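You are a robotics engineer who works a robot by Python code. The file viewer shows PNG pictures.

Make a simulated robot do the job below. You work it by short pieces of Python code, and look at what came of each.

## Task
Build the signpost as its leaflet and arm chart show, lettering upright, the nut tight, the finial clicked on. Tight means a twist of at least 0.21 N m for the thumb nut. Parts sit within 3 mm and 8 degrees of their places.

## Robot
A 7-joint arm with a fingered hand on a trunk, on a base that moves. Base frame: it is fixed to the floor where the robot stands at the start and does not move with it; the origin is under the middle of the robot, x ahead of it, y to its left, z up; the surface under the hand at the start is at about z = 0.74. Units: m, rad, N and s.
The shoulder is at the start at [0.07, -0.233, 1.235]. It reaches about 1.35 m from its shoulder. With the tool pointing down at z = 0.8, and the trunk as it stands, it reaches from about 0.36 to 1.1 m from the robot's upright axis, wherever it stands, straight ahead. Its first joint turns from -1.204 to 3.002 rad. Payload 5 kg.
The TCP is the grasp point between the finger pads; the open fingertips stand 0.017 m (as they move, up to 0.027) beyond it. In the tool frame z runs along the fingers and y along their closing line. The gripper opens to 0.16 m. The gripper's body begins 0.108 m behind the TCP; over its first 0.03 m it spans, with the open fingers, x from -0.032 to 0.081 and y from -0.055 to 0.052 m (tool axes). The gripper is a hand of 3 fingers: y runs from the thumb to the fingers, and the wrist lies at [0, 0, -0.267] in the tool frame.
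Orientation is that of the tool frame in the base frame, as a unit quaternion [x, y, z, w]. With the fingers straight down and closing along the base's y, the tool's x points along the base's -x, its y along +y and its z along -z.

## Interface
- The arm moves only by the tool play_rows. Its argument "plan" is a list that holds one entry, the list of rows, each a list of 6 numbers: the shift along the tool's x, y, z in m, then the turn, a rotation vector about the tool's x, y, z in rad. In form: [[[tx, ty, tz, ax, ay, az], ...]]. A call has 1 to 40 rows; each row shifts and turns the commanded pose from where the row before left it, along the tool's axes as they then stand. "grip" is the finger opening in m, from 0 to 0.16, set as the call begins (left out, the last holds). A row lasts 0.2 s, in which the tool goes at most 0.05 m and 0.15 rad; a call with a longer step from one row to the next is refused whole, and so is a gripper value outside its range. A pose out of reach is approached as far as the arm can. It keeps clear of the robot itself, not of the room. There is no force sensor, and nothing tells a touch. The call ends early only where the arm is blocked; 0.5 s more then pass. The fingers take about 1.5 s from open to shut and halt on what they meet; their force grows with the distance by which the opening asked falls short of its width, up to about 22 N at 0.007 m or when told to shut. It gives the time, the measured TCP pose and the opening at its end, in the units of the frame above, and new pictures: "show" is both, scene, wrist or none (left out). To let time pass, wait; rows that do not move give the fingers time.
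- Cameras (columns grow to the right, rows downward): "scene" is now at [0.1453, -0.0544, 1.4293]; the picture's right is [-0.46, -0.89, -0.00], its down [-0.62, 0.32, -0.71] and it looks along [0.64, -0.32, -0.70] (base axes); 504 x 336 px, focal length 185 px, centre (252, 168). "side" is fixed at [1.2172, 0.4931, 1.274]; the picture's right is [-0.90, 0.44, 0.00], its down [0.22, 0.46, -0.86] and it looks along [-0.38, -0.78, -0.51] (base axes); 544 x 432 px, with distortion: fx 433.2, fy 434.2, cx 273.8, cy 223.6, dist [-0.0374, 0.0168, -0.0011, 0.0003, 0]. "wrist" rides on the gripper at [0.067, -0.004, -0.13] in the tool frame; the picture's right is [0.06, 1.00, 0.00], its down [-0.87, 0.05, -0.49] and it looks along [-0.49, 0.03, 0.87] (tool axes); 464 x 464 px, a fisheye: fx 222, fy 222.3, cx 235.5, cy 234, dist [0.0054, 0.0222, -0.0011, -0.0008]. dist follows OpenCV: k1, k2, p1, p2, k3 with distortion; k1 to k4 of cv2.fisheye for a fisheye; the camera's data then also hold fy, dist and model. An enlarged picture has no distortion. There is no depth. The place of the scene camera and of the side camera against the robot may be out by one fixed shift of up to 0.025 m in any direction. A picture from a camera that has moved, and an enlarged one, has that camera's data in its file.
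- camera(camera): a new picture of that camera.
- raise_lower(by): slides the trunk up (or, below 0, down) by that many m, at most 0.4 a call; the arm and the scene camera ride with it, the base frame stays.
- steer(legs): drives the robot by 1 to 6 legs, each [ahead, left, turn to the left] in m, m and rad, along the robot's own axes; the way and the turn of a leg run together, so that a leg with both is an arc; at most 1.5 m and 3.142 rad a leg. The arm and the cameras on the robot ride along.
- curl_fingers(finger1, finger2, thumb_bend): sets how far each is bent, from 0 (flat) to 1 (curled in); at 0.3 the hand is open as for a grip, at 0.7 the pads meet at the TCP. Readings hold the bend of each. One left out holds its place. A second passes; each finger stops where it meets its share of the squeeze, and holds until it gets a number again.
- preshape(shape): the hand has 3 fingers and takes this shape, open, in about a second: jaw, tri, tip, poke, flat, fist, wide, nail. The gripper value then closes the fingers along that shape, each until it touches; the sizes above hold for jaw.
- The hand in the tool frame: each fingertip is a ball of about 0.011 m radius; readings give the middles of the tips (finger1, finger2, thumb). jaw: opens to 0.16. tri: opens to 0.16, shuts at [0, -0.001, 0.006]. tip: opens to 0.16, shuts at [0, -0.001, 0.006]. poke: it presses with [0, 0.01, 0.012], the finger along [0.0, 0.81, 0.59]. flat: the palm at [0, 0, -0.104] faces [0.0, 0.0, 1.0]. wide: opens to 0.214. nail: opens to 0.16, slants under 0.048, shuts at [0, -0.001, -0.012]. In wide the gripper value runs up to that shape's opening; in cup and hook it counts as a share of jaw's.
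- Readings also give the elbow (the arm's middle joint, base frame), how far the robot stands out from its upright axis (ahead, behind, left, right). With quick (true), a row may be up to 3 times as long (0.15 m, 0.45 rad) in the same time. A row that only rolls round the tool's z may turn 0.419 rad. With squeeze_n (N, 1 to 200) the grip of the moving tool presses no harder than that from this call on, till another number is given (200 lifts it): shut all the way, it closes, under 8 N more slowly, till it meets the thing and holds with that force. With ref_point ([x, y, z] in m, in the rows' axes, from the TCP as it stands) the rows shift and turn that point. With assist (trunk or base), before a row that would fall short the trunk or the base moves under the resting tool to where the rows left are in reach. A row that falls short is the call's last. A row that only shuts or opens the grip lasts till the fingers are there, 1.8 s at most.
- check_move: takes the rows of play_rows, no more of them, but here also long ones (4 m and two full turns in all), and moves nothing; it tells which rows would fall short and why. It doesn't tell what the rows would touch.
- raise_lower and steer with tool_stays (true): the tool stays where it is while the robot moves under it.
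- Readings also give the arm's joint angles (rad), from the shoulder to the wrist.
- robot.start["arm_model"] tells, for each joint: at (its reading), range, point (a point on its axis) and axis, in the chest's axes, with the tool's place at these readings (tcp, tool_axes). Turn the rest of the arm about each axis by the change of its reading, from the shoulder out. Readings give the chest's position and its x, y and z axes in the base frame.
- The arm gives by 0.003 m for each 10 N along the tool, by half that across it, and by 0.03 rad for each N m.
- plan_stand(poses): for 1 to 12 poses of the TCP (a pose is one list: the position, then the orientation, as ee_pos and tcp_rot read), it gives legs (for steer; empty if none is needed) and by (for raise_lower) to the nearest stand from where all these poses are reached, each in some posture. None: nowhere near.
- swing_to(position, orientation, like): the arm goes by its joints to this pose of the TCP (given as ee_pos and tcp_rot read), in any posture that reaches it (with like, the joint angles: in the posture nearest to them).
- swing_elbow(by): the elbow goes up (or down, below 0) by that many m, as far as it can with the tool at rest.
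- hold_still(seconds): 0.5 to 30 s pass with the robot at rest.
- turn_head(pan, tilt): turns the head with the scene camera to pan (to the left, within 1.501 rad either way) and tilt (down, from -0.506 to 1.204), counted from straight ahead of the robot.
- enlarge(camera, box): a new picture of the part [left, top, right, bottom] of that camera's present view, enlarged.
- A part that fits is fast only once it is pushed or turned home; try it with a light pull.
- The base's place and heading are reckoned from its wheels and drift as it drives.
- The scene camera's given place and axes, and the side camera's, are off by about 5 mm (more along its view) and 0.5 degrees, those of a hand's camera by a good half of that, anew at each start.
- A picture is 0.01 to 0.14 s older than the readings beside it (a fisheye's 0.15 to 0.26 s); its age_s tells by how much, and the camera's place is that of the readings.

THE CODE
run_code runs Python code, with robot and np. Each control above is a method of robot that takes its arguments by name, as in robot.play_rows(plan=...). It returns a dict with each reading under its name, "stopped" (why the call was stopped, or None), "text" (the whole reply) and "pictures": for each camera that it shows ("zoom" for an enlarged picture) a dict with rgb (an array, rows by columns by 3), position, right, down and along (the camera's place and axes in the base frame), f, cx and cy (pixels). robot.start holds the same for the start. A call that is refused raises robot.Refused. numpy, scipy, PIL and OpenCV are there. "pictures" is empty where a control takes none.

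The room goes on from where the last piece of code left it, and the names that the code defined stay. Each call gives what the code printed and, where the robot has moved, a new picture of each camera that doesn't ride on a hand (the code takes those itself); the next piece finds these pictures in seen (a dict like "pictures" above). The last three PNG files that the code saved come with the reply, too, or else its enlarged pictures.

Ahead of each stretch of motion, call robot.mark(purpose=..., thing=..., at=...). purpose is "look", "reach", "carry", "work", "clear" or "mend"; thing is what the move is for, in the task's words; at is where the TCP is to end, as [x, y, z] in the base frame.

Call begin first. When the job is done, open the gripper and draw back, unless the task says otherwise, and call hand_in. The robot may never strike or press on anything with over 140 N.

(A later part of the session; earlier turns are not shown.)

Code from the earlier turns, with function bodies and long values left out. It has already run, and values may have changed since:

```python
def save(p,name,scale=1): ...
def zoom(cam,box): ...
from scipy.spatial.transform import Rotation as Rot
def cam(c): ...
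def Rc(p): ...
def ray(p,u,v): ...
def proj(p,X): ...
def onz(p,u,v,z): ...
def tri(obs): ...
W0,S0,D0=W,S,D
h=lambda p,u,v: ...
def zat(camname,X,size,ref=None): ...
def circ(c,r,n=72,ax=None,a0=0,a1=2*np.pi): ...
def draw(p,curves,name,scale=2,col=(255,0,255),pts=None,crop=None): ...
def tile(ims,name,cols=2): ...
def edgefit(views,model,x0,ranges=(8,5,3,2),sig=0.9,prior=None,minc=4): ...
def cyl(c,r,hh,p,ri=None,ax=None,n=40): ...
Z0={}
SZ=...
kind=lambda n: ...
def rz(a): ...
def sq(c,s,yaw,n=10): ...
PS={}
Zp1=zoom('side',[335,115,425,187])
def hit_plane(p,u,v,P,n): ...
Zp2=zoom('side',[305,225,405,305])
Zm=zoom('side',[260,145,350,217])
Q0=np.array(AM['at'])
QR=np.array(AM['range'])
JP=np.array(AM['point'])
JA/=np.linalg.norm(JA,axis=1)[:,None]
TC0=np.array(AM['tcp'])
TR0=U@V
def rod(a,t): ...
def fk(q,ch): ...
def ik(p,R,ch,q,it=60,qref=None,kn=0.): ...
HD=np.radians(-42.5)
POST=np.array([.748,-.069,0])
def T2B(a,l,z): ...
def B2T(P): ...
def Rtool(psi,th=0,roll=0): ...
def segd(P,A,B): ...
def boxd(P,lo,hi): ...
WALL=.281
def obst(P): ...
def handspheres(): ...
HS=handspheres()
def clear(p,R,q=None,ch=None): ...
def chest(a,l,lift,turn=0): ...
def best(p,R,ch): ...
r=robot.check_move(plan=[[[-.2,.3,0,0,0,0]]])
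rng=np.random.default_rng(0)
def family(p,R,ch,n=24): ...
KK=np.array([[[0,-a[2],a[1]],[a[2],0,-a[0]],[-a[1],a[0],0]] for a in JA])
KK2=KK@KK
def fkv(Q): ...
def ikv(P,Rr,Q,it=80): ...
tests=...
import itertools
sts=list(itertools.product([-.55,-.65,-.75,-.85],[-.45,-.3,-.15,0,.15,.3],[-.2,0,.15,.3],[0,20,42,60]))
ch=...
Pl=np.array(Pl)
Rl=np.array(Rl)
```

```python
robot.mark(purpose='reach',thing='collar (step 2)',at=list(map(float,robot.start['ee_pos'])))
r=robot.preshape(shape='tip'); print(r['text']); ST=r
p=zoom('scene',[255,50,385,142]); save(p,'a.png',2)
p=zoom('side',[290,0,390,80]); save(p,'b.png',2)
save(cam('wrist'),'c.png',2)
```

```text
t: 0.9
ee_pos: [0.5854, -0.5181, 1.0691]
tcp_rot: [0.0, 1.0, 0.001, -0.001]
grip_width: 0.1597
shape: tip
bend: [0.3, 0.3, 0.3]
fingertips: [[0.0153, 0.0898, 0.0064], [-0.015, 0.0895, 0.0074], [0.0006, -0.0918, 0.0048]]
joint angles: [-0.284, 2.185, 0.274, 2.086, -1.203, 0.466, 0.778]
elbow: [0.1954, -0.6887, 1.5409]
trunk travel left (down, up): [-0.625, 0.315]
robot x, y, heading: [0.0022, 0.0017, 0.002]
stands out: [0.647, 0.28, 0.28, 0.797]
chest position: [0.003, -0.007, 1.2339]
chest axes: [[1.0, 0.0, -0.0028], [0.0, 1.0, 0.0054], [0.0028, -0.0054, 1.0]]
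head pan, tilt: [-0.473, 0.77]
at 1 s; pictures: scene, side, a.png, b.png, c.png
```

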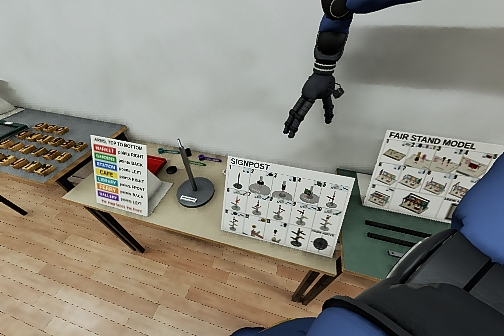

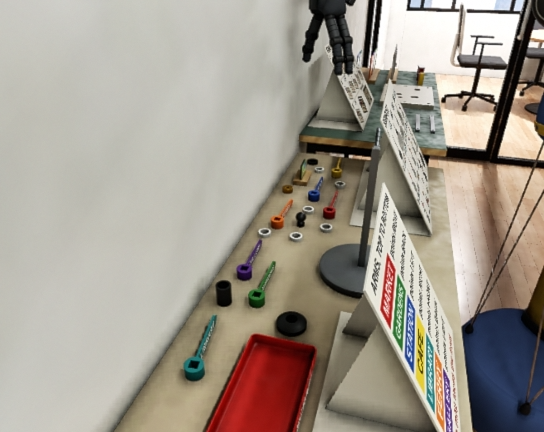

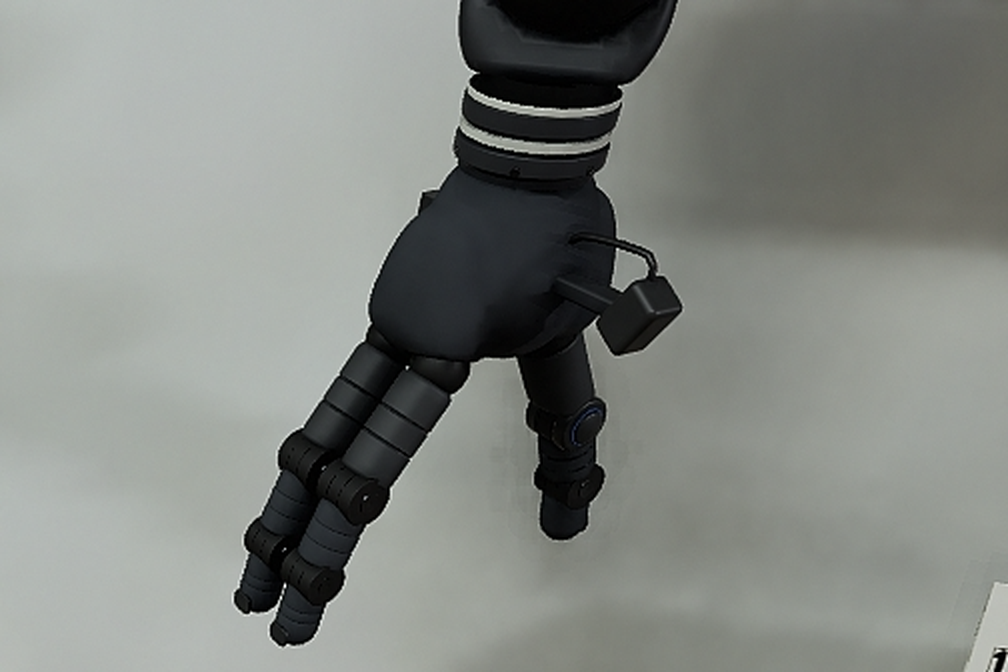

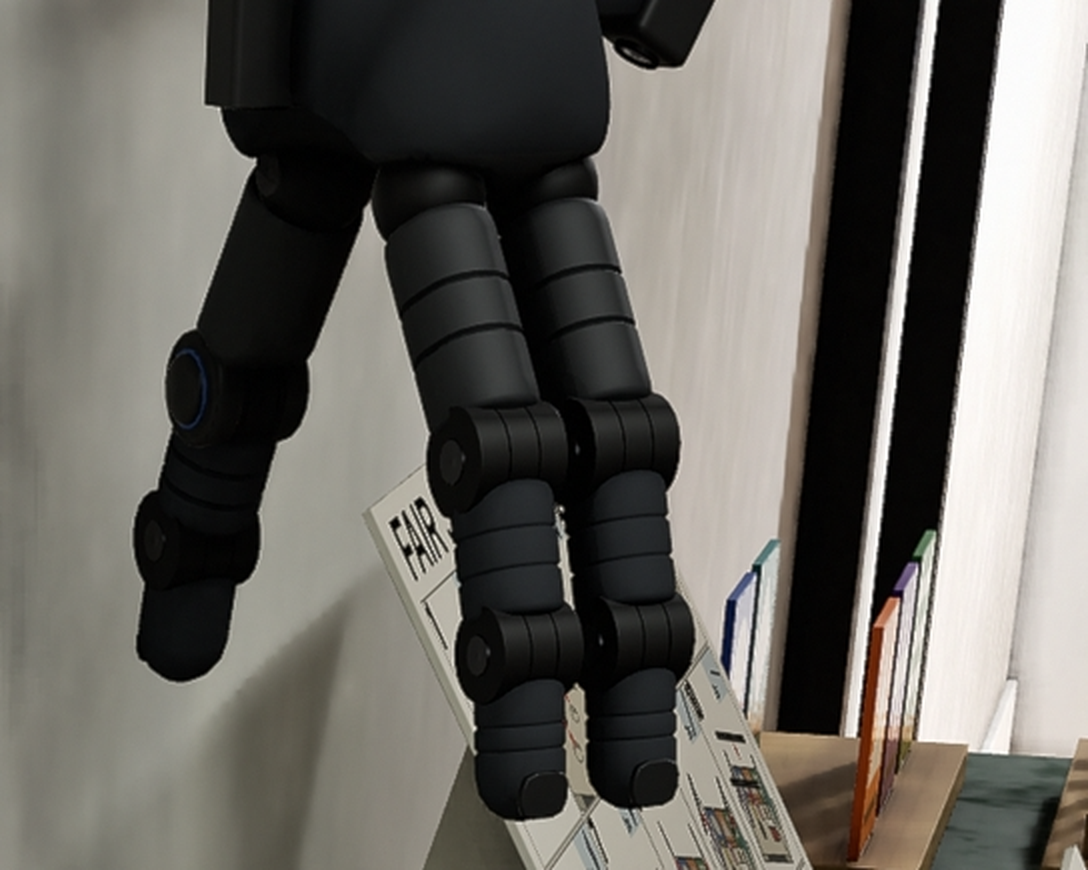

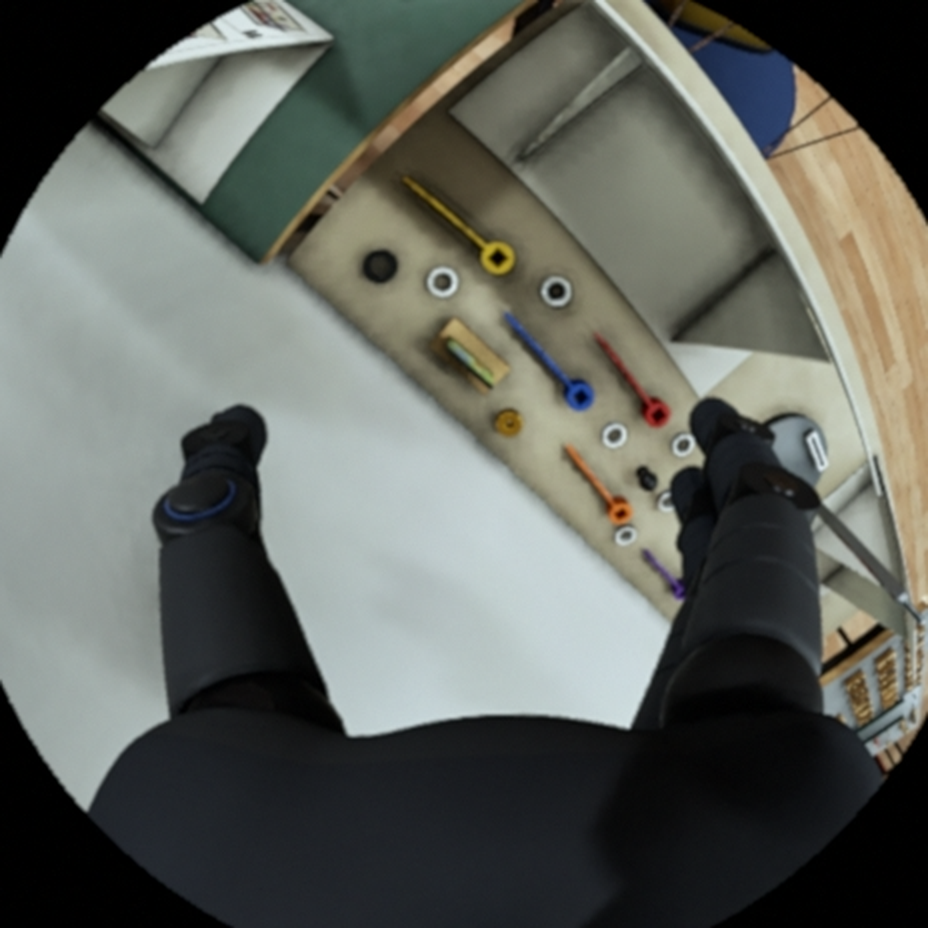

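```python
def pose(r): return np.array(r['ee_pos'],float),Rot.from_quat(r['tcp_rot']).as_matrix()
def chs(r): 
    M=np.array(r['chest axes']).T; U,_,V=np.linalg.svd(M); return (np.array(r['chest position']),U@V)
def sph(c,r,p):
    d=np.array(c)-np.array(p['position']); d/=np.linalg.norm(d); e=np.cross(d,[0,0,1.]); e/=np.linalg.norm(e)
    return circ(c,r,40,np.array([e,np.cross(d,e),d]).T)
p0,R0=pose(ST); _,_,pts,_=fk(np.array(ST['joint angles']),chs(ST))
S1=zoom('scene',[225,0,435,140])
cur=[sph(p0+R0@s[:3],s[3],S1) for s in HS]+[sph(p0+R0@np.array(t),.011,S1) for t in ST['fingertips']]+[sph(c,.052,S1) for c in pts[4:6]]+[sph(pts[4]*.7+pts[3]*.3,.058,S1)]
draw(S1,cur,'a.png',2)
D1=zoom('side',[290,0,390,80])
cur=[sph(p0+R0@s[:3],s[3],D1) for s in HS]+[sph(p0+R0@np.array(t),.011,D1) for t in ST['fingertips']]
draw(D1,cur,'b.png',2)
W1=zoom('wrist',[60,170,400,400]); print({k:(v if k!='rgb' else np.array(v).shape) for k,v in W1.items()})
draw(W1,[sph(p0+R0@np.array(t),.011,W1) for t in ST['fingertips']],'c.png',2)
```

```text
{'position': array([ 0.5182, -0.5238,  1.1975]), 'right': array([-0.0623,  0.9981,  0.0002]), 'down': array([0.87  , 0.0542, 0.4901]), 'along': array([ 0.489 ,  0.0307, -0.8717]), 'f': 190.4, 'cx': 243.8, 'cy': 152.2, 'age_s': 0.184, 'rgb': (464, 464, 3)}
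at 1 s; pictures: a.png, b.png, c.png
```

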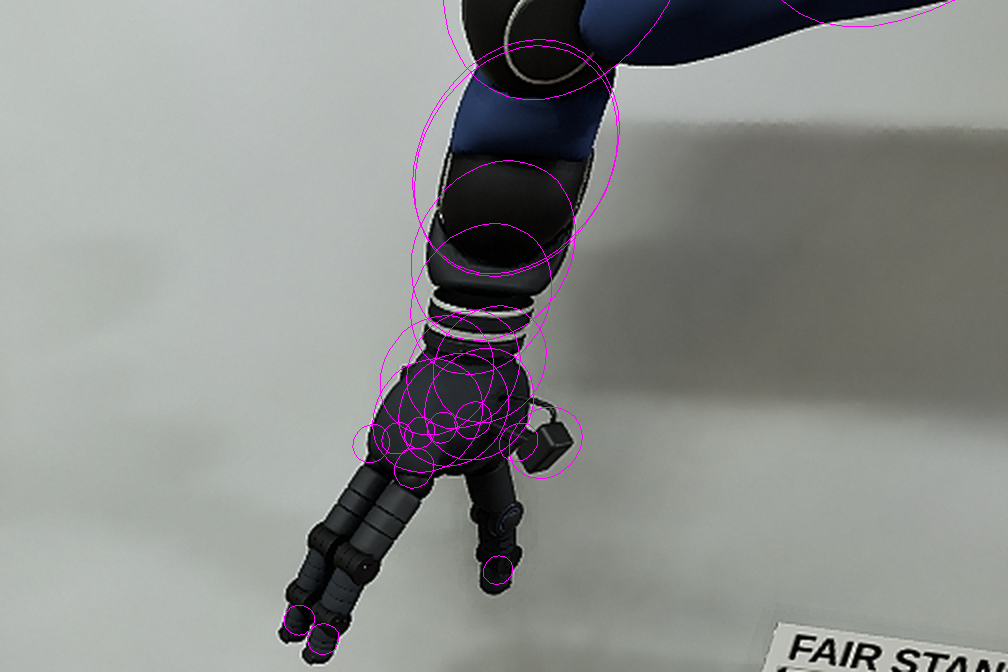

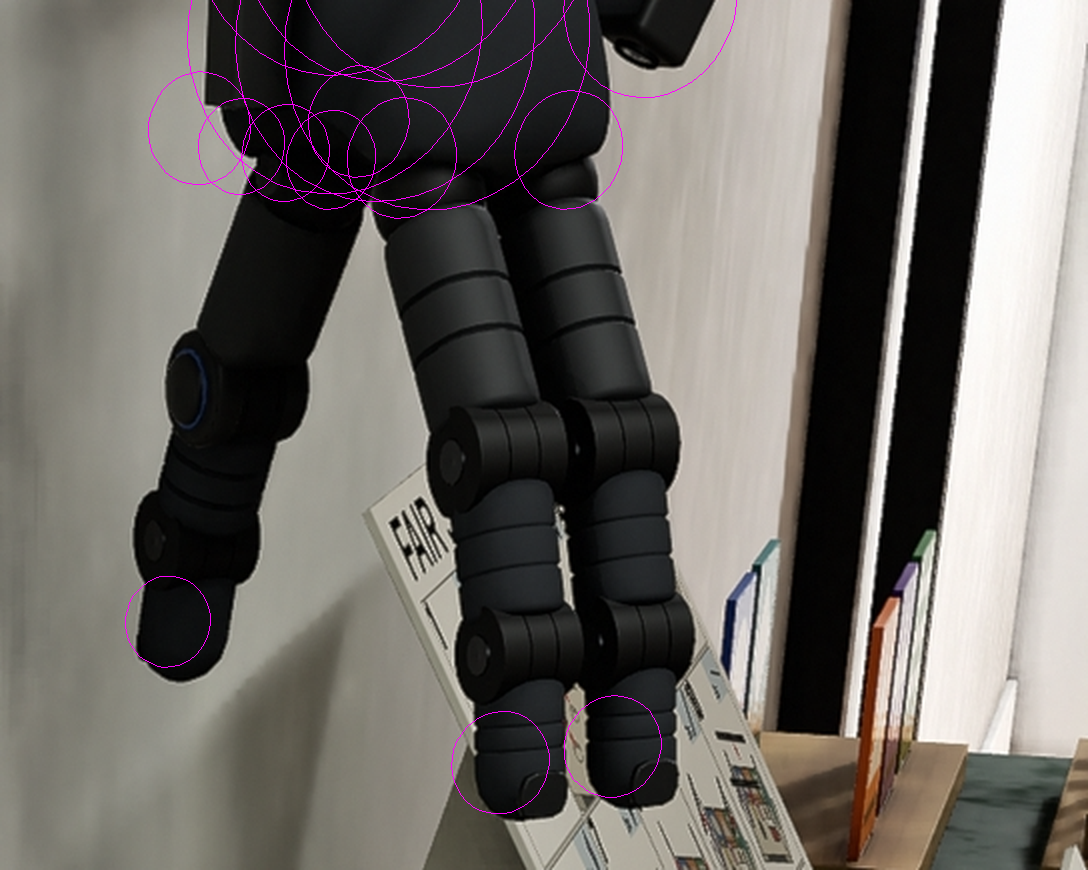

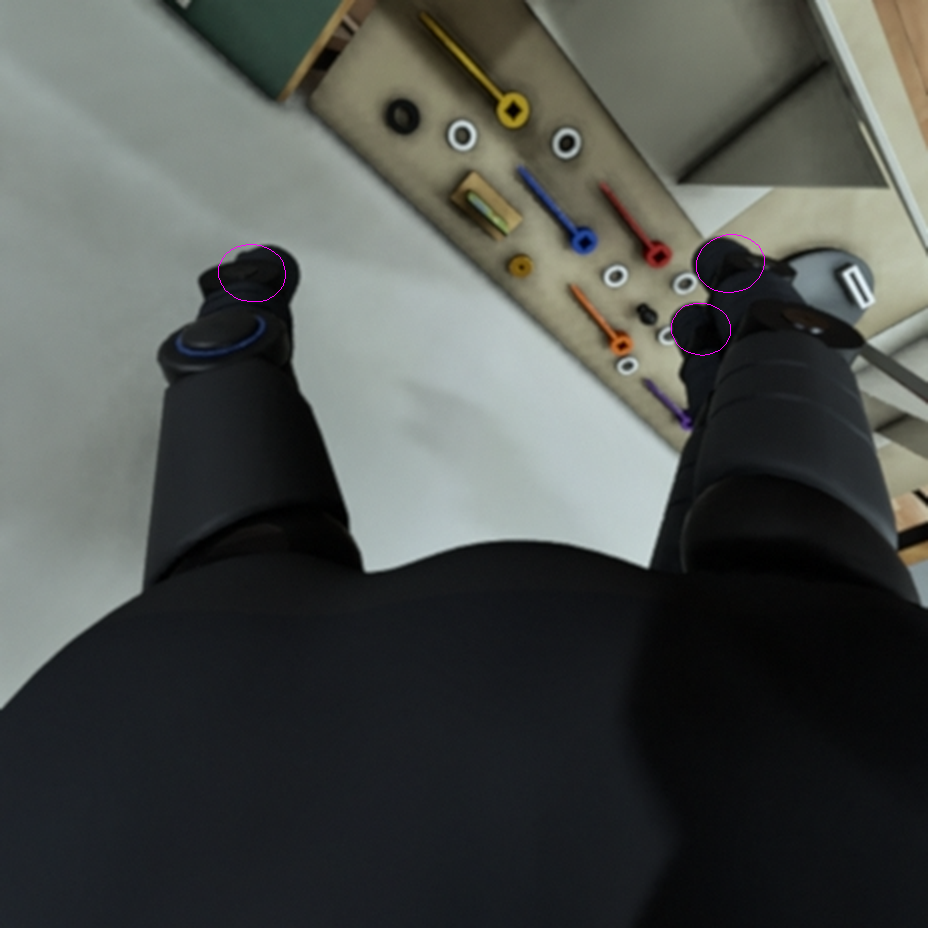

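```python
HS[-3:,3]=[.034,.040,.044]
def clear(p,R,q=None,ch=None,skip=()):
    P=p+HS[:,:3]@R.T; r=HS[:,3]
    if q is not None:
        _,_,pts,_=fk(q,ch)
        A=np.vstack([np.linspace(pts[5],pts[4],4),np.linspace(pts[4],pts[3],12)]); P=np.vstack([P,A]); r=np.r_[r,np.full(4,.046),np.linspace(.046,.075,12)]
    d=obst(B2T(P)); m={k:float((v-r).min()) for k,v in d.items() if k not in skip}
    k=min(m,key=m.get); return round(m[k],3),k
tests=[('collar',.097,.1875,.757,-90,0,0),('collarUp',.097,.15,1.07,-90,0,0),('sleeve',.232,.163,.77,180,28,0),('slvTop',0,0,1.08,180,28,0),('slvBot',0,0,.80,180,28,0),
('map',.217,-.404,.78,-90,25,0),('mapUp',.15,-.3,1.07,-90,25,0),('slot',-.055,0,.79,-90,25,0),('teal',.22,.273,.757,-83,0,5),('purple',.224,.02,.757,-90,0,8),('yellow',.127,-.517,.757,-90,0,0),('yUp',.127,-.45,1.07,-90,0,0),
('Ltop',0,.058,1.07,90,0,0),('Lbot',0,.058,.83,90,0,0),('Btop',.058,0,1.07,0,0,0),('Ftop',-.058,0,1.07,180,0,0),('Rtop',0,-.058,1.07,-90,0,0),('cap',.216,-.536,.757,180,0,0),('fin',0,0,1.11,180,0,0)]
sts=list(itertools.product([-.6,-.65,-.7,-.75,-.8,-.85],[-.3,-.2,-.1,0,.1,.2,.3],[-.1,0,.1,.2],[30,42.5,55,70]))
Pl=[];Rl=[]
for st in sts:
    ch=chest(*st)
    for n,a,l,z,psi,th,ro in tests: Pl.append(ch[1].T@(T2B(a,l,z)-ch[0])); Rl.append(ch[1].T@Rtool(psi,th,ro))
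Pl=np.array(Pl);Rl=np.array(Rl)
Q,m=ikv(Pl,Rl,np.tile(Q0,(len(Pl),1))); m=m.reshape(len(sts),-1); Q=Q.reshape(len(sts),-1,7)
o=np.argsort(-m.min(1))[:14]; print([t[0] for t in tests])
for i in o: print(sts[i],m[i].round(2),'q2',Q[i,:,1].min().round(2),'q7 L',Q[i,12:14,6].round(2))
i=o[0]
for t,q in zip(tests,Q[i]): print(t[0],q.round(2),B2T(fk(q,chest(*sts[i]))[2][3]).round(2),clear(T2B(*t[1:4]),Rtool(*t[4:]),q,chest(*sts[i])))
```

```text
['collar', 'collarUp', 'sleeve', 'slvTop', 'slvBot', 'map', 'mapUp', 'slot', 'teal', 'purple', 'yellow', 'yUp', 'Ltop', 'Lbot', 'Btop', 'Ftop', 'Rtop', 'cap', 'fin']
(-0.85, 0, 0, 70) [0.6  0.32 0.56 0.18 0.24 0.39 0.2  0.39 0.27 0.7  0.43 0.17 0.26 0.49 0.25 0.2  0.18 0.32 0.19] q2 1.72 q7 L [2.95 2.99]
(-0.8, 0.2, -0.1, 42.5) [0.41 0.21 0.45 0.22 0.16 0.76 0.34 0.37 0.21 0.54 0.64 0.27 0.23 0.41 0.23 0.21 0.2  0.66 0.18] q2 1.8 q7 L [2.77 2.87]
(-0.85, 0.1, -0.1, 55) [0.49 0.22 0.59 0.23 0.21 0.71 0.3  0.39 0.27 0.6  0.55 0.24 0.22 0.46 0.21 0.18 0.18 0.7  0.16] q2 1.81 q7 L [2.81 2.92]
(-0.85, 0.2, -0.1, 42.5) [0.38 0.2  0.38 0.3  0.27 0.52 0.39 0.47 0.15 0.47 0.68 0.32 0.23 0.46 0.23 0.22 0.22 0.24 0.18] q2 1.78 q7 L [2.7  2.81]
(-0.75, 0.3, -0.1, 30) [0.33 0.2  0.34 0.21 0.15 0.34 0.34 0.38 0.16 0.44 0.64 0.29 0.24 0.38 0.23 0.23 0.22 0.17 0.19] q2 1.89 q7 L [2.68 2.78]
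(-0.85, 0, -0.1, 55) [0.37 0.2  0.37 0.26 0.22 0.66 0.3  0.36 0.14 0.53 0.52 0.2  0.23 0.46 0.23 0.22 0.21 0.64 0.18] q2 1.89 q7 L [2.95 3.06]
(-0.8, 0.2, 0, 55) [0.6  0.32 0.62 0.13 0.2  0.36 0.33 0.4  0.31 0.68 0.53 0.3  0.26 0.4  0.25 0.19 0.18 0.3  0.18] q2 1.71 q7 L [2.77 2.8 ]
(-0.85, 0.2, -0.1, 55) [0.55 0.23 0.55 0.18 0.24 0.48 0.35 0.32 0.44 0.61 0.63 0.33 0.18 0.43 0.18 0.13 0.13 0.4  0.12] q2 1.68 q7 L [2.64 2.76]
(-0.8, 0, -0.1, 55) [0.4  0.21 0.42 0.17 0.12 0.57 0.25 0.25 0.19 0.55 0.44 0.15 0.23 0.4  0.23 0.22 0.2  0.59 0.18] q2 1.98 q7 L [3.04 3.14]
(-0.75, 0.3, -0.1, 42.5) [0.52 0.23 0.57 0.17 0.11 0.63 0.33 0.35 0.41 0.6  0.65 0.3  0.19 0.33 0.19 0.14 0.14 0.54 0.13] q2 1.74 q7 L [2.63 2.73]
(-0.75, 0.3, 0, 42.5) [0.5  0.33 0.57 0.11 0.18 0.58 0.41 0.41 0.22 0.64 0.76 0.38 0.29 0.36 0.29 0.23 0.23 0.24 0.22] q2 1.64 q7 L [2.7  2.72]
(-0.8, 0.1, -0.1, 42.5) [0.29 0.18 0.28 0.21 0.15 0.72 0.34 0.31 0.11 0.43 0.59 0.23 0.23 0.43 0.23 0.24 0.23 0.59 0.19] q2 1.85 q7 L [2.93 3.03]
(-0.85, 0.1, 0, 55) [0.35 0.32 0.36 0.21 0.27 0.77 0.38 0.44 0.1  0.6  0.67 0.32 0.32 0.51 0.31 0.28 0.27 0.65 0.26] q2 1.68 q7 L [2.88 2.9 ]
(-0.85, -0.2, -0.1, 70) [0.38 0.2  0.38 0.21 0.28 0.46 0.22 0.35 0.1  0.57 0.36 0.1  0.23 0.47 0.22 0.22 0.21 0.49 0.18] q2 1.99 q7 L [3.12 3.23]
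collar [-0.36  1.88 -0.3   1.67 -0.87  0.22 -0.16] [-0.07 -0.11  1.37] (0.039, 'chart')
collarUp [ 0.07  2.24 -0.52  1.75 -1.03  0.59 -0.22] [-0.18 -0.16  1.58] (0.127, 'wall')
sleeve [ 0.08  1.72 -0.6   1.65 -0.9  -0.35  1.26] [-0.07 -0.18  1.3 ] (0.07, 'wall')
slvTop [ 0.74  2.36 -0.89  2.33 -1.14 -0.08  1.48] [-0.3  -0.38  1.53] (0.126, 'post')
slvBot [ 0.53  2.06 -1.32  2.27 -0.68 -0.57  1.44] [-0.16 -0.29  1.44] (0.012, 'post')
map [ 1.15  2.02 -2.18  0.95 -0.45  1.06 -0.94] [-0.19 -0.38  1.31] (0.007, 'wall')
mapUp [ 0.8   2.36 -1.49  1.38 -0.87  0.99 -0.96] [-0.3  -0.41  1.5 ] (0.074, 'wall')
slot [ 0.68  2.18 -1.64  2.12 -0.22  0.2  -0.37] [-0.22 -0.35  1.46] (0.009, 'post')
teal [-0.88  2.04  0.02  1.34 -0.69  0.39 -0.25] [-0.06  0.02  1.37] (0.012, 'wall')
purple [ 0.15  1.86 -0.92  1.51 -0.77  0.2  -0.43] [-0.09 -0.2   1.37] (0.016, 'wall')
yellow [ 0.91  2.11 -2.13  1.24 -0.5   0.62 -0.95] [-0.21 -0.39  1.38] (0.035, 'leaf')
yUp [ 0.57  2.4  -1.59  1.38 -0.88  0.8  -1.08] [-0.3  -0.35  1.56] (0.097, 'wall')
Ltop [ 0.42  2.3  -0.75  2.03 -1.08  0.5   2.95] [-0.24 -0.28  1.57] (0.124, 'post')
Lbot [ 0.39  2.03 -1.    2.02 -0.88  0.16  2.99] [-0.14 -0.25  1.45] (-0.01, 'chart')
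Btop [ 0.43  2.32 -0.86  1.9  -1.06  0.54 -1.93] [-0.25 -0.28  1.58] (0.124, 'post')
Ftop [ 0.62  2.37 -0.87  2.17 -1.13  0.47  1.37] [-0.29 -0.34  1.56] (0.124, 'post')
Rtop [ 0.62  2.39 -0.98  2.03 -1.11  0.49 -0.38] [-0.3  -0.35  1.57] (0.124, 'post')
cap [ 1.09  1.95 -2.24  0.86 -0.66  0.79  0.47] [-0.16 -0.36  1.3 ] (0.019, 'wall')
fin [ 0.52  2.38 -0.82  2.01 -1.14  0.56  1.26] [-0.28 -0.31  1.59] (0.159, 'post')
at 1 s; pictures: none, as the robot has not moved
```

```python
robot.mark(purpose='look',thing='floor at the stand in front of the post',at=list(map(float,ST['ee_pos'])))
r=robot.turn_head(pan=0.9,tilt=1.0); ST=r
p=r['pictures']['scene']
draw(p,[circ(T2B(-.8,.2,0),.3),circ(T2B(-.66,.1,0),.3)],'a.png',2)
```

```text
at 3 s; pictures: scene, side, a.png
```

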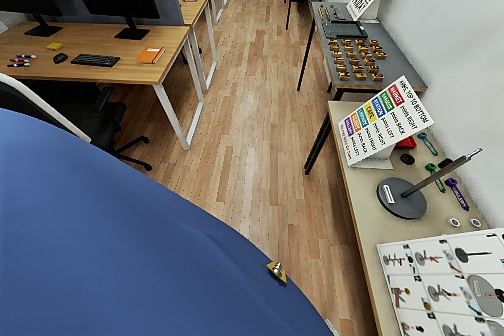

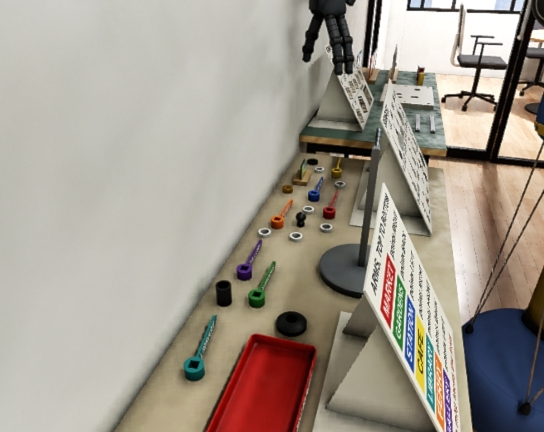

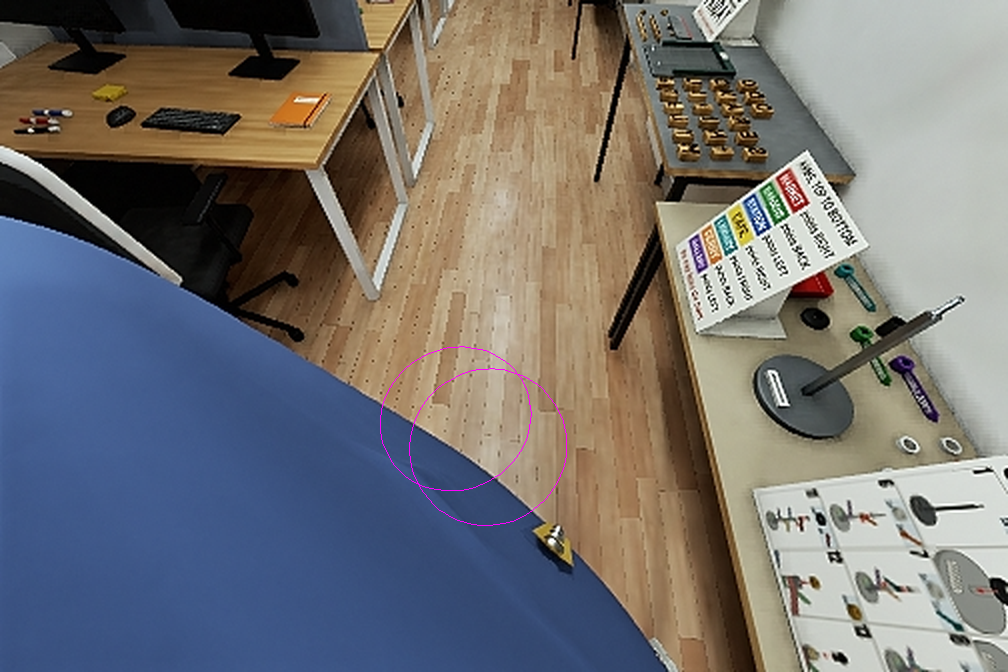

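```python
for n,c,z in [('deskleg',(375,298),0),('caster',(298,338),0),('caster2',(290,284),0),('back low',(180,280),.45),('back low',(180,280),.55),('back top',(0,150),.9),('back top',(0,150),1.0),('back top',(0,150),1.1),('arm',(195,222),.65),('desk corner',(322,167),.73)]:
    print(n,B2T(onz(*h(p,*c),z)))
print(B2T(p['position']))
Sx=zoom('scene',[0,50,200,183]); save(Sx,'a.png',2)
S2=p; Zs3=zoom('scene',[400,120,504,190]); Zs4=zoom('scene',[370,160,490,240])
```

```text
deskleg [-1.2756  0.7471  0.    ]
caster [-1.5639  0.4962 -0.    ]
caster2 [-1.7238  0.8064  0.    ]
back low [-1.7371  0.4328  0.45  ]
back low [-1.6142  0.3523  0.55  ]
back top [-1.8571  0.4469  0.9   ]
back top [-1.6018  0.2923  1.    ]
back top [-1.3465  0.1378  1.1   ]
arm [-1.5737  0.5012  0.65  ]
desk corner [-1.2042  0.684   0.73  ]
[-0.5594 -0.3387  1.4083]
at 3 s; pictures: a.png
```

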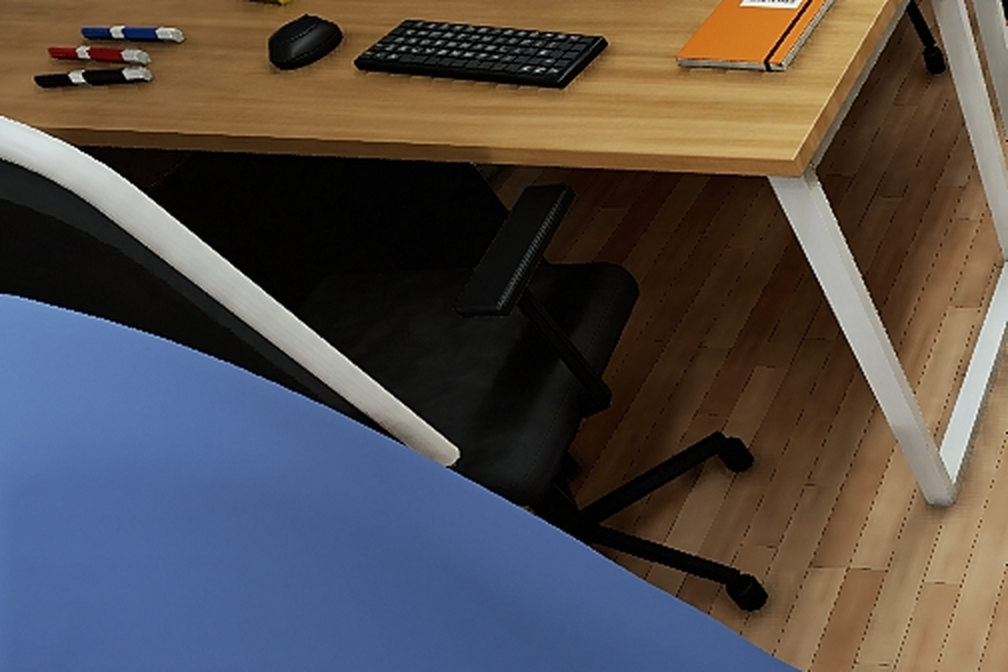

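```python
st=(-.82,.2,0,50); ch=chest(*st)
Q,m=ikv(np.array([ch[1].T@(T2B(*t[1:4])-ch[0]) for t in tests]),np.array([ch[1].T@Rtool(*t[4:]) for t in tests]),np.tile(Q0,(len(tests),1))); print(m.round(2),Q[12:14,6])
here=np.array([.0022,.0017,0]); mid=T2B(-.66,.09,0); goal=T2B(-.82,.2,0); dturn=np.radians(50)+HD
l1=mid-here; l2=goal-mid
# arc leg: the chord is turned by half the turn
l2r=rz(-dturn/2)@l2
hand_end=goal+rz(dturn)@(np.array(ST['ee_pos'])-here); print(B2T(hand_end),l1,l2r,dturn)
if m.min()>.08:
    robot.mark(purpose='reach',thing='collar (step 2), by way of the stand before the post',at=list(map(float,hand_end)))
    r=robot.steer(legs=[[float(l1[0]),float(l1[1]),0.],[float(l2r[0]),float(l2r[1]),float(dturn)]]); print(r['text']); ST=r
    x,y,hd=r['robot x, y, heading']; d=POST[:2]-[x,y]; pan=np.arctan2(d[1],d[0])-hd; print(B2T([x,y,0]),pan)
    r=robot.turn_head(pan=float(pan),tilt=.6); ST=r
```

```text
[0.44 0.33 0.47 0.18 0.24 0.6  0.41 0.45 0.17 0.63 0.73 0.36 0.3  0.46 0.3  0.25 0.25 0.52 0.24] [2.7766 2.7987]
[-0.0469  0.3126  1.069 ] [0.32   0.4415 0.    ] [-0.0312  0.1916  0.    ] 0.13089969389957468
t: 7.2
ee_pos: [0.9119, 0.1845, 1.0648]
tcp_rot: [-0.063, 0.998, 0.002, -0.002]
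grip_width: 0.1598
shape: tip
bend: [0.3, 0.3, 0.3]
fingertips: [[0.0153, 0.0903, 0.0057], [-0.0151, 0.0898, 0.0056], [0.0006, -0.0918, 0.0048]]
joint angles: [-0.284, 2.182, 0.271, 2.084, -1.203, 0.466, 0.773]
elbow: [0.5505, -0.0296, 1.5401]
trunk travel left (down, up): [-0.625, 0.315]
robot x, y, heading: [0.264, 0.6285, 0.13]
stands out: [0.648, 0.28, 0.28, 0.8]
chest position: [0.2699, 0.6195, 1.2345]
chest axes: [[0.9917, 0.1283, -0.003], [-0.1283, 0.9917, 0.007], [0.0038, -0.0066, 1.0]]
head pan, tilt: [0.901, 1.0]
[-0.8281  0.1873  0.    ] -1.0941714684299635
at 10 s; pictures: scene, side
```

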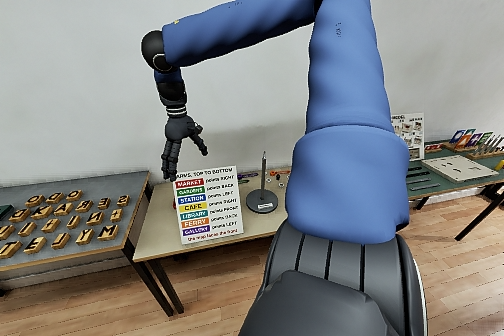

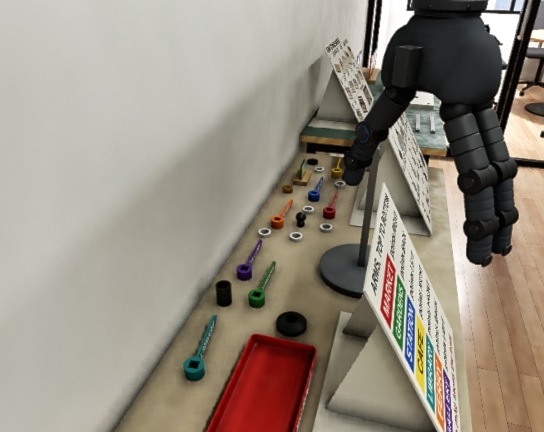

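```python
W=cam('wrist'); S=cam('scene'); print(ST['text'])
allc=[circ(PS[n]+[0,0,SZ[kind(n)][1]],SZ[kind(n)][0]) for n in PS]+[np.array([T2B(0,0,.755),T2B(0,0,1.042)]),circ(T2B(0,0,.755),.085)]
draw(W,allc,'a.png',2)
Sz=zoom('scene',[215,145,320,215]); draw(Sz,allc,'b.png',2)
Dz=zoom('side',[330,20,544,280]); save(Dz,'c.png',2)
```

```text
t: 9.6
ee_pos: [0.9117, 0.1857, 1.0669]
tcp_rot: [-0.064, 0.998, 0.001, -0.001]
grip_width: 0.1598
shape: tip
bend: [0.3, 0.3, 0.3]
fingertips: [[0.0153, 0.0903, 0.0057], [-0.0151, 0.0898, 0.0056], [0.0006, -0.0918, 0.0048]]
joint angles: [-0.284, 2.185, 0.274, 2.086, -1.203, 0.466, 0.777]
elbow: [0.548, -0.0312, 1.5432]
trunk travel left (down, up): [-0.625, 0.315]
robot x, y, heading: [0.2641, 0.628, 0.128]
stands out: [0.648, 0.28, 0.28, 0.797]
chest position: [0.2696, 0.6196, 1.2338]
chest axes: [[0.9918, 0.1278, -0.0028], [-0.1277, 0.9918, 0.0054], [0.0034, -0.005, 1.0]]
head pan, tilt: [-1.094, 0.602]
at 10 s; pictures: a.png, b.png, c.png
```

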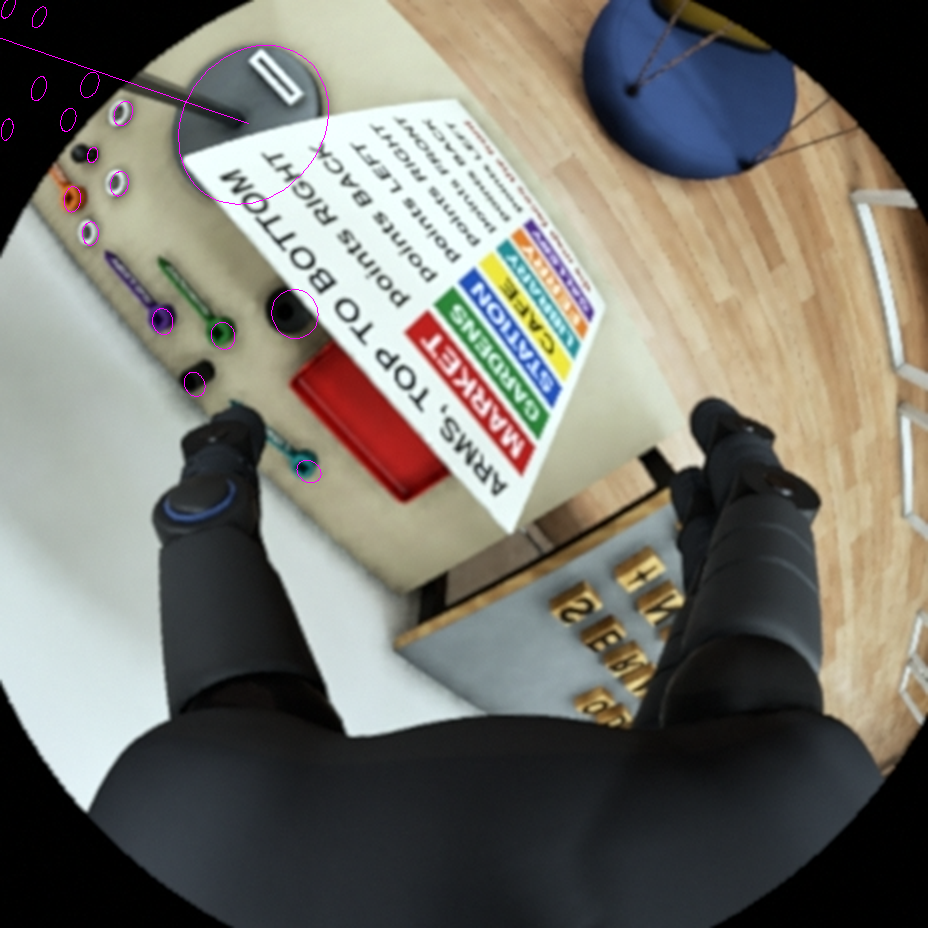

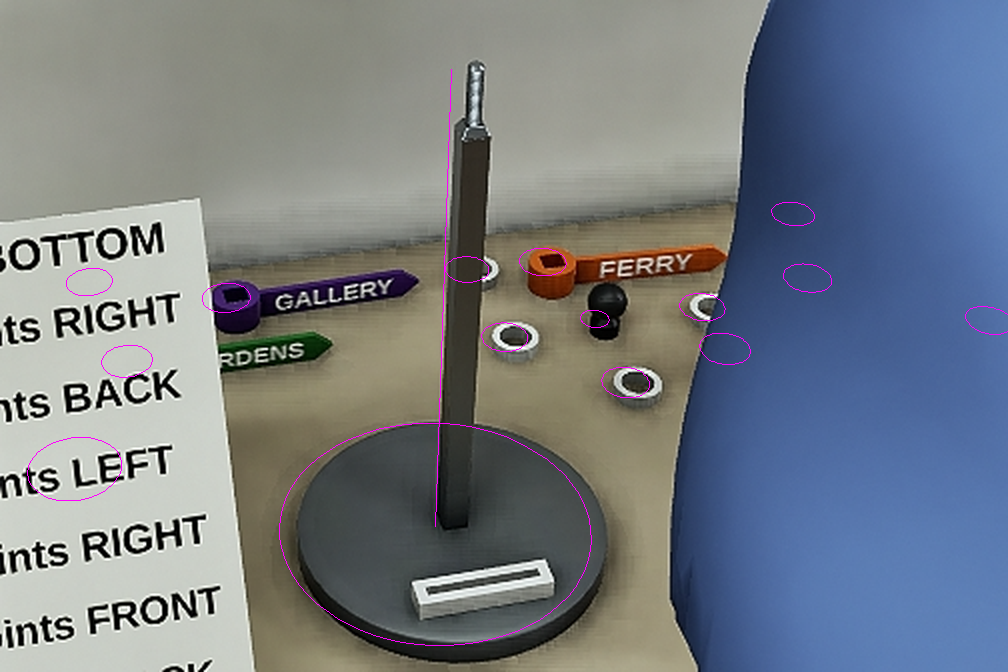

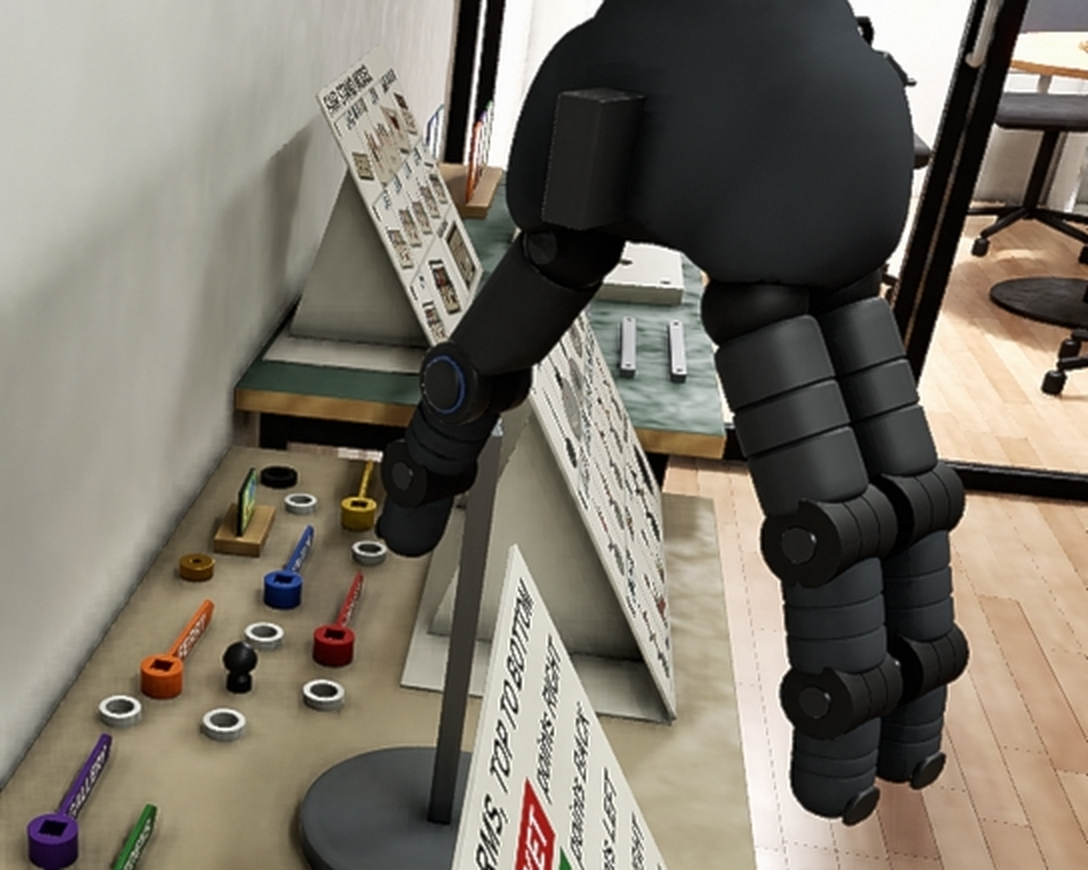

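```python
_zoom0=lambda c,b: robot.enlarge(camera=c,box=b)['pictures']['zoom']
def zoom(c,b):
    p=dict(_zoom0(c,b)); p['cam']=c; return p
def cam(c):
    p=dict(robot.camera(camera=c)['pictures'][c]); p['cam']=c; return p
CAL={'side':np.zeros(6),'scene':np.zeros(6),'wrist':np.zeros(6)}
def cor(p,d=None):
    p=p.get('raw',p); d=CAL[p['cam']] if d is None else d
    R=Rc(p); q=dict(p); q['raw']=p; q['position']=np.array(p['position'])+R@d[:3]; R2=R@Rot.from_rotvec(d[3:]).as_matrix()
    q['right'],q['down'],q['along']=R2.T; return q
for p in (W,W0): p['cam']='wrist'
for p in (S,S0,Sz): p['cam']='scene'
for p in (D0,Zp1,Zp2,Zm,*Z0.values()): p['cam']='side'
HT=lambda n:SZ[kind(n)][1]
def partmodel(n,c,p,ax=None):
    r,hh,ri=SZ[kind(n)]
    if n=='finial': return cyl(c,.0092,hh,p,ax=ax)[1:]+[sph(np.array(c)+(np.eye(3) if ax is None else ax)[:,2]*.0265,.0122,p)]
    out=cyl(c,r,hh,p,ri,ax=ax)
    if n=='collar': out.append(circ(np.array(c)+(np.eye(3) if ax is None else ax)[:,2]*COLH,.0102,40,ax))
    return out
COLH=.017
p=Z0['collar']; x,e,E=edgefit([p],lambda x,p:[circ(PS['collar']+[0,0,x[0]],x[1])],[.017,.0102],ranges=(8,4,2)); print('collar top',x,e); COLH=x[0]
p=Z0['finial']; x,e,E=edgefit([p],lambda x,p:[sph(PS['finial']+[0,0,x[0]],x[1],p)],[.0265,.0122],ranges=(8,4,2)); print('finial ball',x,e)
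def fitpart(p,n,c,ranges=(10,6,3,2),sig=.9):
    x,e,E=edgefit([p],lambda x,p:partmodel(n,[x[0],x[1],c[2]],p),c[:2],ranges=ranges,sig=sig); return np.array([x[0],x[1],c[2]]),e
OBS=[]  # (raw picture, name, pixel of the top centre, sigma px, old stand?)
for n in PS: OBS.append((Z0[n],n,proj(Z0[n],PS[n]+[0,0,HT(n)])[0],.5,False))
ims=[]; sh=rz(HD)@np.array([0,-.007,0])
for n in ['purple','green','sleeve','r5','r6','r4','orange']:
    p=zat('wrist',PS[n]+sh,78,W); c,e=fitpart(p,n,PS[n]+sh,ranges=(16,10,6,4),sig=1.5); print(n,(B2T(c)-B2T(PS[n]))*1000,e,p['f'])
    ims.append(draw(p,partmodel(n,c,p),None,.6))
    OBS.append((p,n,proj(p,c+[0,0,HT(n)])[0],1.5,False))
tile(ims,'a.png',4)
```

```text
collar top [0.016  0.0102] 0.16743258331281674
finial ball [0.0236 0.0123] 0.40283241022228405
purple [ 3.5341 -7.0233  0.    ] 0.3602824532625527 647.2
green [ 3.6939 -7.2559  0.    ] 0.32291007523385457 811.9
sleeve [ 3.3717 -7.0875  0.    ] 0.622972918180927 808.7
r5 [ 4.3792 -7.3932  0.    ] 0.6728465701545323 274.1
r6 [ 4.0197 -7.5004  0.    ] 0.591046997313311 298.0
r4 [ 4.1371 -7.6169  0.    ] 0.4602253517131765 346.6
orange [ 3.7651 -7.0764  0.    ] 0.26506763326340377 293.3
at 10 s; pictures: a.png
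```

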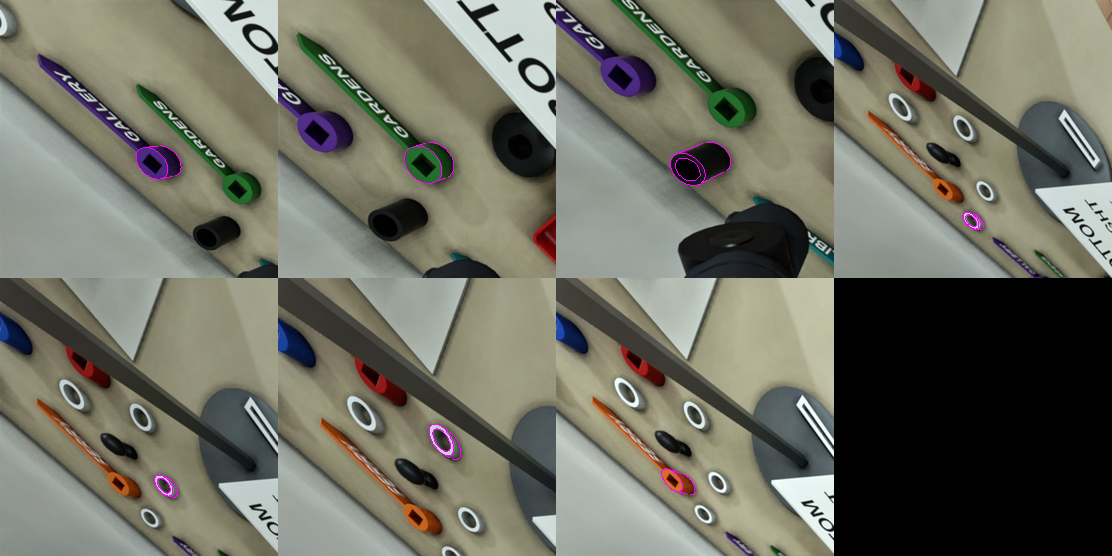

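```python
from scipy.spatial.transform import Slerp
from scipy.ndimage import gaussian_filter1d
SH=rz(HD)@np.array([.0038,-.0073,0])
# head view observations
for n in ['purple','orange','r6','r4']:
    p=zat('scene',PS[n]+SH,84,S); c,e=fitpart(p,n,PS[n]+SH); print(n,(B2T(c)-B2T(PS[n]))*1000,e)
    OBS.append((p,n,proj(p,c+[0,0,HT(n)])[0],.7,False))
for n in ['yellow','blue','red','orange','nut','cap','r1','r2','r3','r5']:
    c,e=fitpart(W0,n,PS[n]+rz(HD)@np.array([.002,-.003,0]),ranges=(3,2,2,1.5),sig=.6); print('old',n,(B2T(c)-B2T(PS[n]))*1000,e)
    OBS.append((W0,n,proj(W0,c+[0,0,HT(n)])[0],.4,True))
POST=POST+SH; 
for n in PS: PS[n]=PS[n]+SH
def mkpath(p0,R0,wps,v=.045,w=.13,rnd=.03,ease=3.,vend=None):
    """wps: list of (pos,R). Returns poses, one per row: corners rounded, eased at both ends."""
    P=[p0]+[np.array(a,float) for a,b in wps]; Rs=[R0]+[b for a,b in wps]
    ps=[p0];qs=[Rot.from_matrix(R0).as_quat()]
    for k in range(len(P)-1):
        rv=Rot.from_matrix(Rs[k].T@Rs[k+1]).as_rotvec(); L=max(np.linalg.norm(P[k+1]-P[k])/v,np.linalg.norm(rv)/w); n=max(2,int(np.ceil(L*40)))
        for t in np.linspace(0,1,n+1)[1:]:
            ps.append(P[k]+(P[k+1]-P[k])*t); q=Rot.from_matrix(Rs[k]@Rot.from_rotvec(rv*t).as_matrix()).as_quat(); qs.append(q*np.sign(q@qs[-1]))
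    X=np.hstack([ps,qs])
    if rnd>0 and len(wps)>1:
        s=rnd/v*40*.5; m=min(int(4*s),len(X)-1); Y=np.vstack([2*X[0]-X[m:0:-1],X,2*X[-1]-X[-2:-m-2:-1]]); X=gaussian_filter1d(Y,s,axis=0,radius=m)[m:-m]
    RR=Rot.from_quat(X[:,3:]); d=np.maximum(np.linalg.norm(np.diff(X[:,:3],axis=0),axis=1)/v,(RR[:-1].inv()*RR[1:]).magnitude()/w)+1e-9
    s=np.r_[0,np.cumsum(d)]; L=s[-1]; n=max(1,int(np.ceil(L+ease)))
    k=np.arange(n)+.5; vel=np.minimum(1,np.minimum(k/max(ease*.7,1e-6),(n-k)/max(ease*1.2,1e-6)))
    u=np.cumsum(vel)/vel.sum()*L
    Xs=np.stack([np.interp(u,s,X[:,j]) for j in range(7)],1)
    return [(x[:3],Rot.from_quat(x[3:]).as_matrix()) for x in Xs]
def torows(p0,R0,poses):
    rows=[]
    for p,R in poses:
        rows.append([float(x) for x in np.r_[R0.T@(p-p0),Rot.from_matrix(R0.T@R).as_rotvec()]]); p0,R0=p,R
    return rows
def preview(poses,skip=('table',)):
    q=np.array(ST['joint angles']); ch=chs(ST); p0,R0=pose(ST); pf,Rf,_,_=fk(q,ch); off=pf-p0; worst=(9,''); mm=9
    for p,R in poses:
        q,e=ik(p+off,R,ch,q,it=25); c=clear(p,R,q,ch,skip); mm=min(mm,np.minimum(q-QR[:,0],QR[:,1]-q).min())
        if c[0]<worst[0]: worst=(*c,B2T(p).round(3))
    print('rows',len(poses),'clear',worst,'margin',round(mm,2),'end q',q.round(2),'e',round(e,4))
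    return worst[0]
LOG=[]
def state(tag=''):
    p,R=pose(ST); print(tag,'t',ST['t'],'tcp',B2T(p),'grip',ST['grip_width'],'q',np.array(ST['joint angles']).round(2),'stop',ST['stopped'])
def go(wps,dry=False,minclear=.003,skip=('table',),grip=None,sq=None,**kw):
    global ST
    p0,R0=pose(ST); poses=mkpath(p0,R0,wps,**kw); rows=torows(p0,R0,poses)
    c=preview(poses,skip); ok=True
    if len(rows)<=40:
        t=robot.check_move(plan=[rows])['text'].split('\n')[0]; ok=t.startswith('every row')
        if not ok or dry: print(t)
    if dry or not ok or c<minclear:
        if not dry: raise RuntimeError('not moved')
        return
    for k in range(0,len(rows),40):
        a={}
        if grip is not None and k==0: a['grip']=float(grip)
        if sq is not None and k==0: a['squeeze_n']=sq
        ST=robot.play_rows(plan=[rows[k:k+40]],**a)
        if ST['stopped']: print(ST['text']); raise RuntimeError('stopped')
    p,R=pose(ST); LOG.append((wps[-1],ST))
    state(); print('   miss mm',(p-wps[-1][0])@rz(HD)*1000,'deg',np.degrees(Rot.from_matrix(R@wps[-1][1].T).as_rotvec()@rz(HD)))
def mark(purpose,thing,at): robot.mark(purpose=purpose,thing=thing,at=[float(x) for x in at])
state(); c=B2T(PS['collar'])
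go([(T2B(c[0],c[1]+.02,1.06),Rtool(-90)),(T2B(c[0],c[1],.97),Rtool(-90)),(T2B(c[0],c[1],.80),Rtool(-90))],dry=True)
```

```text
purple [ 1.5223 -6.1797  0.    ] 0.22725948962603187
orange [-0.5398 -6.3343  0.    ] 0.16042371764149294
r6 [-0.5108 -6.7792  0.    ] 0.2280918953334703
r4 [-1.4974 -7.0583  0.    ] 0.2180860584242291
old yellow [ 5.0498 -2.2316  0.    ] 0.16075052367366827
old blue [ 4.6512 -4.1825  0.    ] 0.25931682434224546
old red [ 5.939  -6.4863  0.    ] 0.4660583142539998
old orange [6.3415 4.4466 0.    ] 0.5342039043867008
old nut [ 3.9226 -4.2532  0.    ] 0.4422307756336169
old cap [ 3.9429 -0.7848  0.    ] 0.48341487959774243
old r1 [ 3.8255 -1.3255  0.    ] 0.2835212321892059
old r2 [ 5.4821 -3.3157  0.    ] 0.35124133438025484
old r3 [ 5.2744 -2.7972  0.    ] 0.45715967867972807
old r5 [ 5.9381 -3.7805  0.    ] 0.4329539140597461
 t 9.6 tcp [-0.0552  0.3057  1.0669] grip 0.1598 q [-0.28  2.18  0.27  2.09 -1.2   0.47  0.78] stop None
rows 14 clear (0.045, 'chart', array([0.097, 0.187, 0.8  ])) margin 0.25 end q [-0.61  2.    0.05  1.78 -0.92  0.22 -0.27] e 0.0
every row is in reach
at 10 s; pictures: scene, side, 081_zoom.png, 082_zoom.png, 083_zoom.png
```

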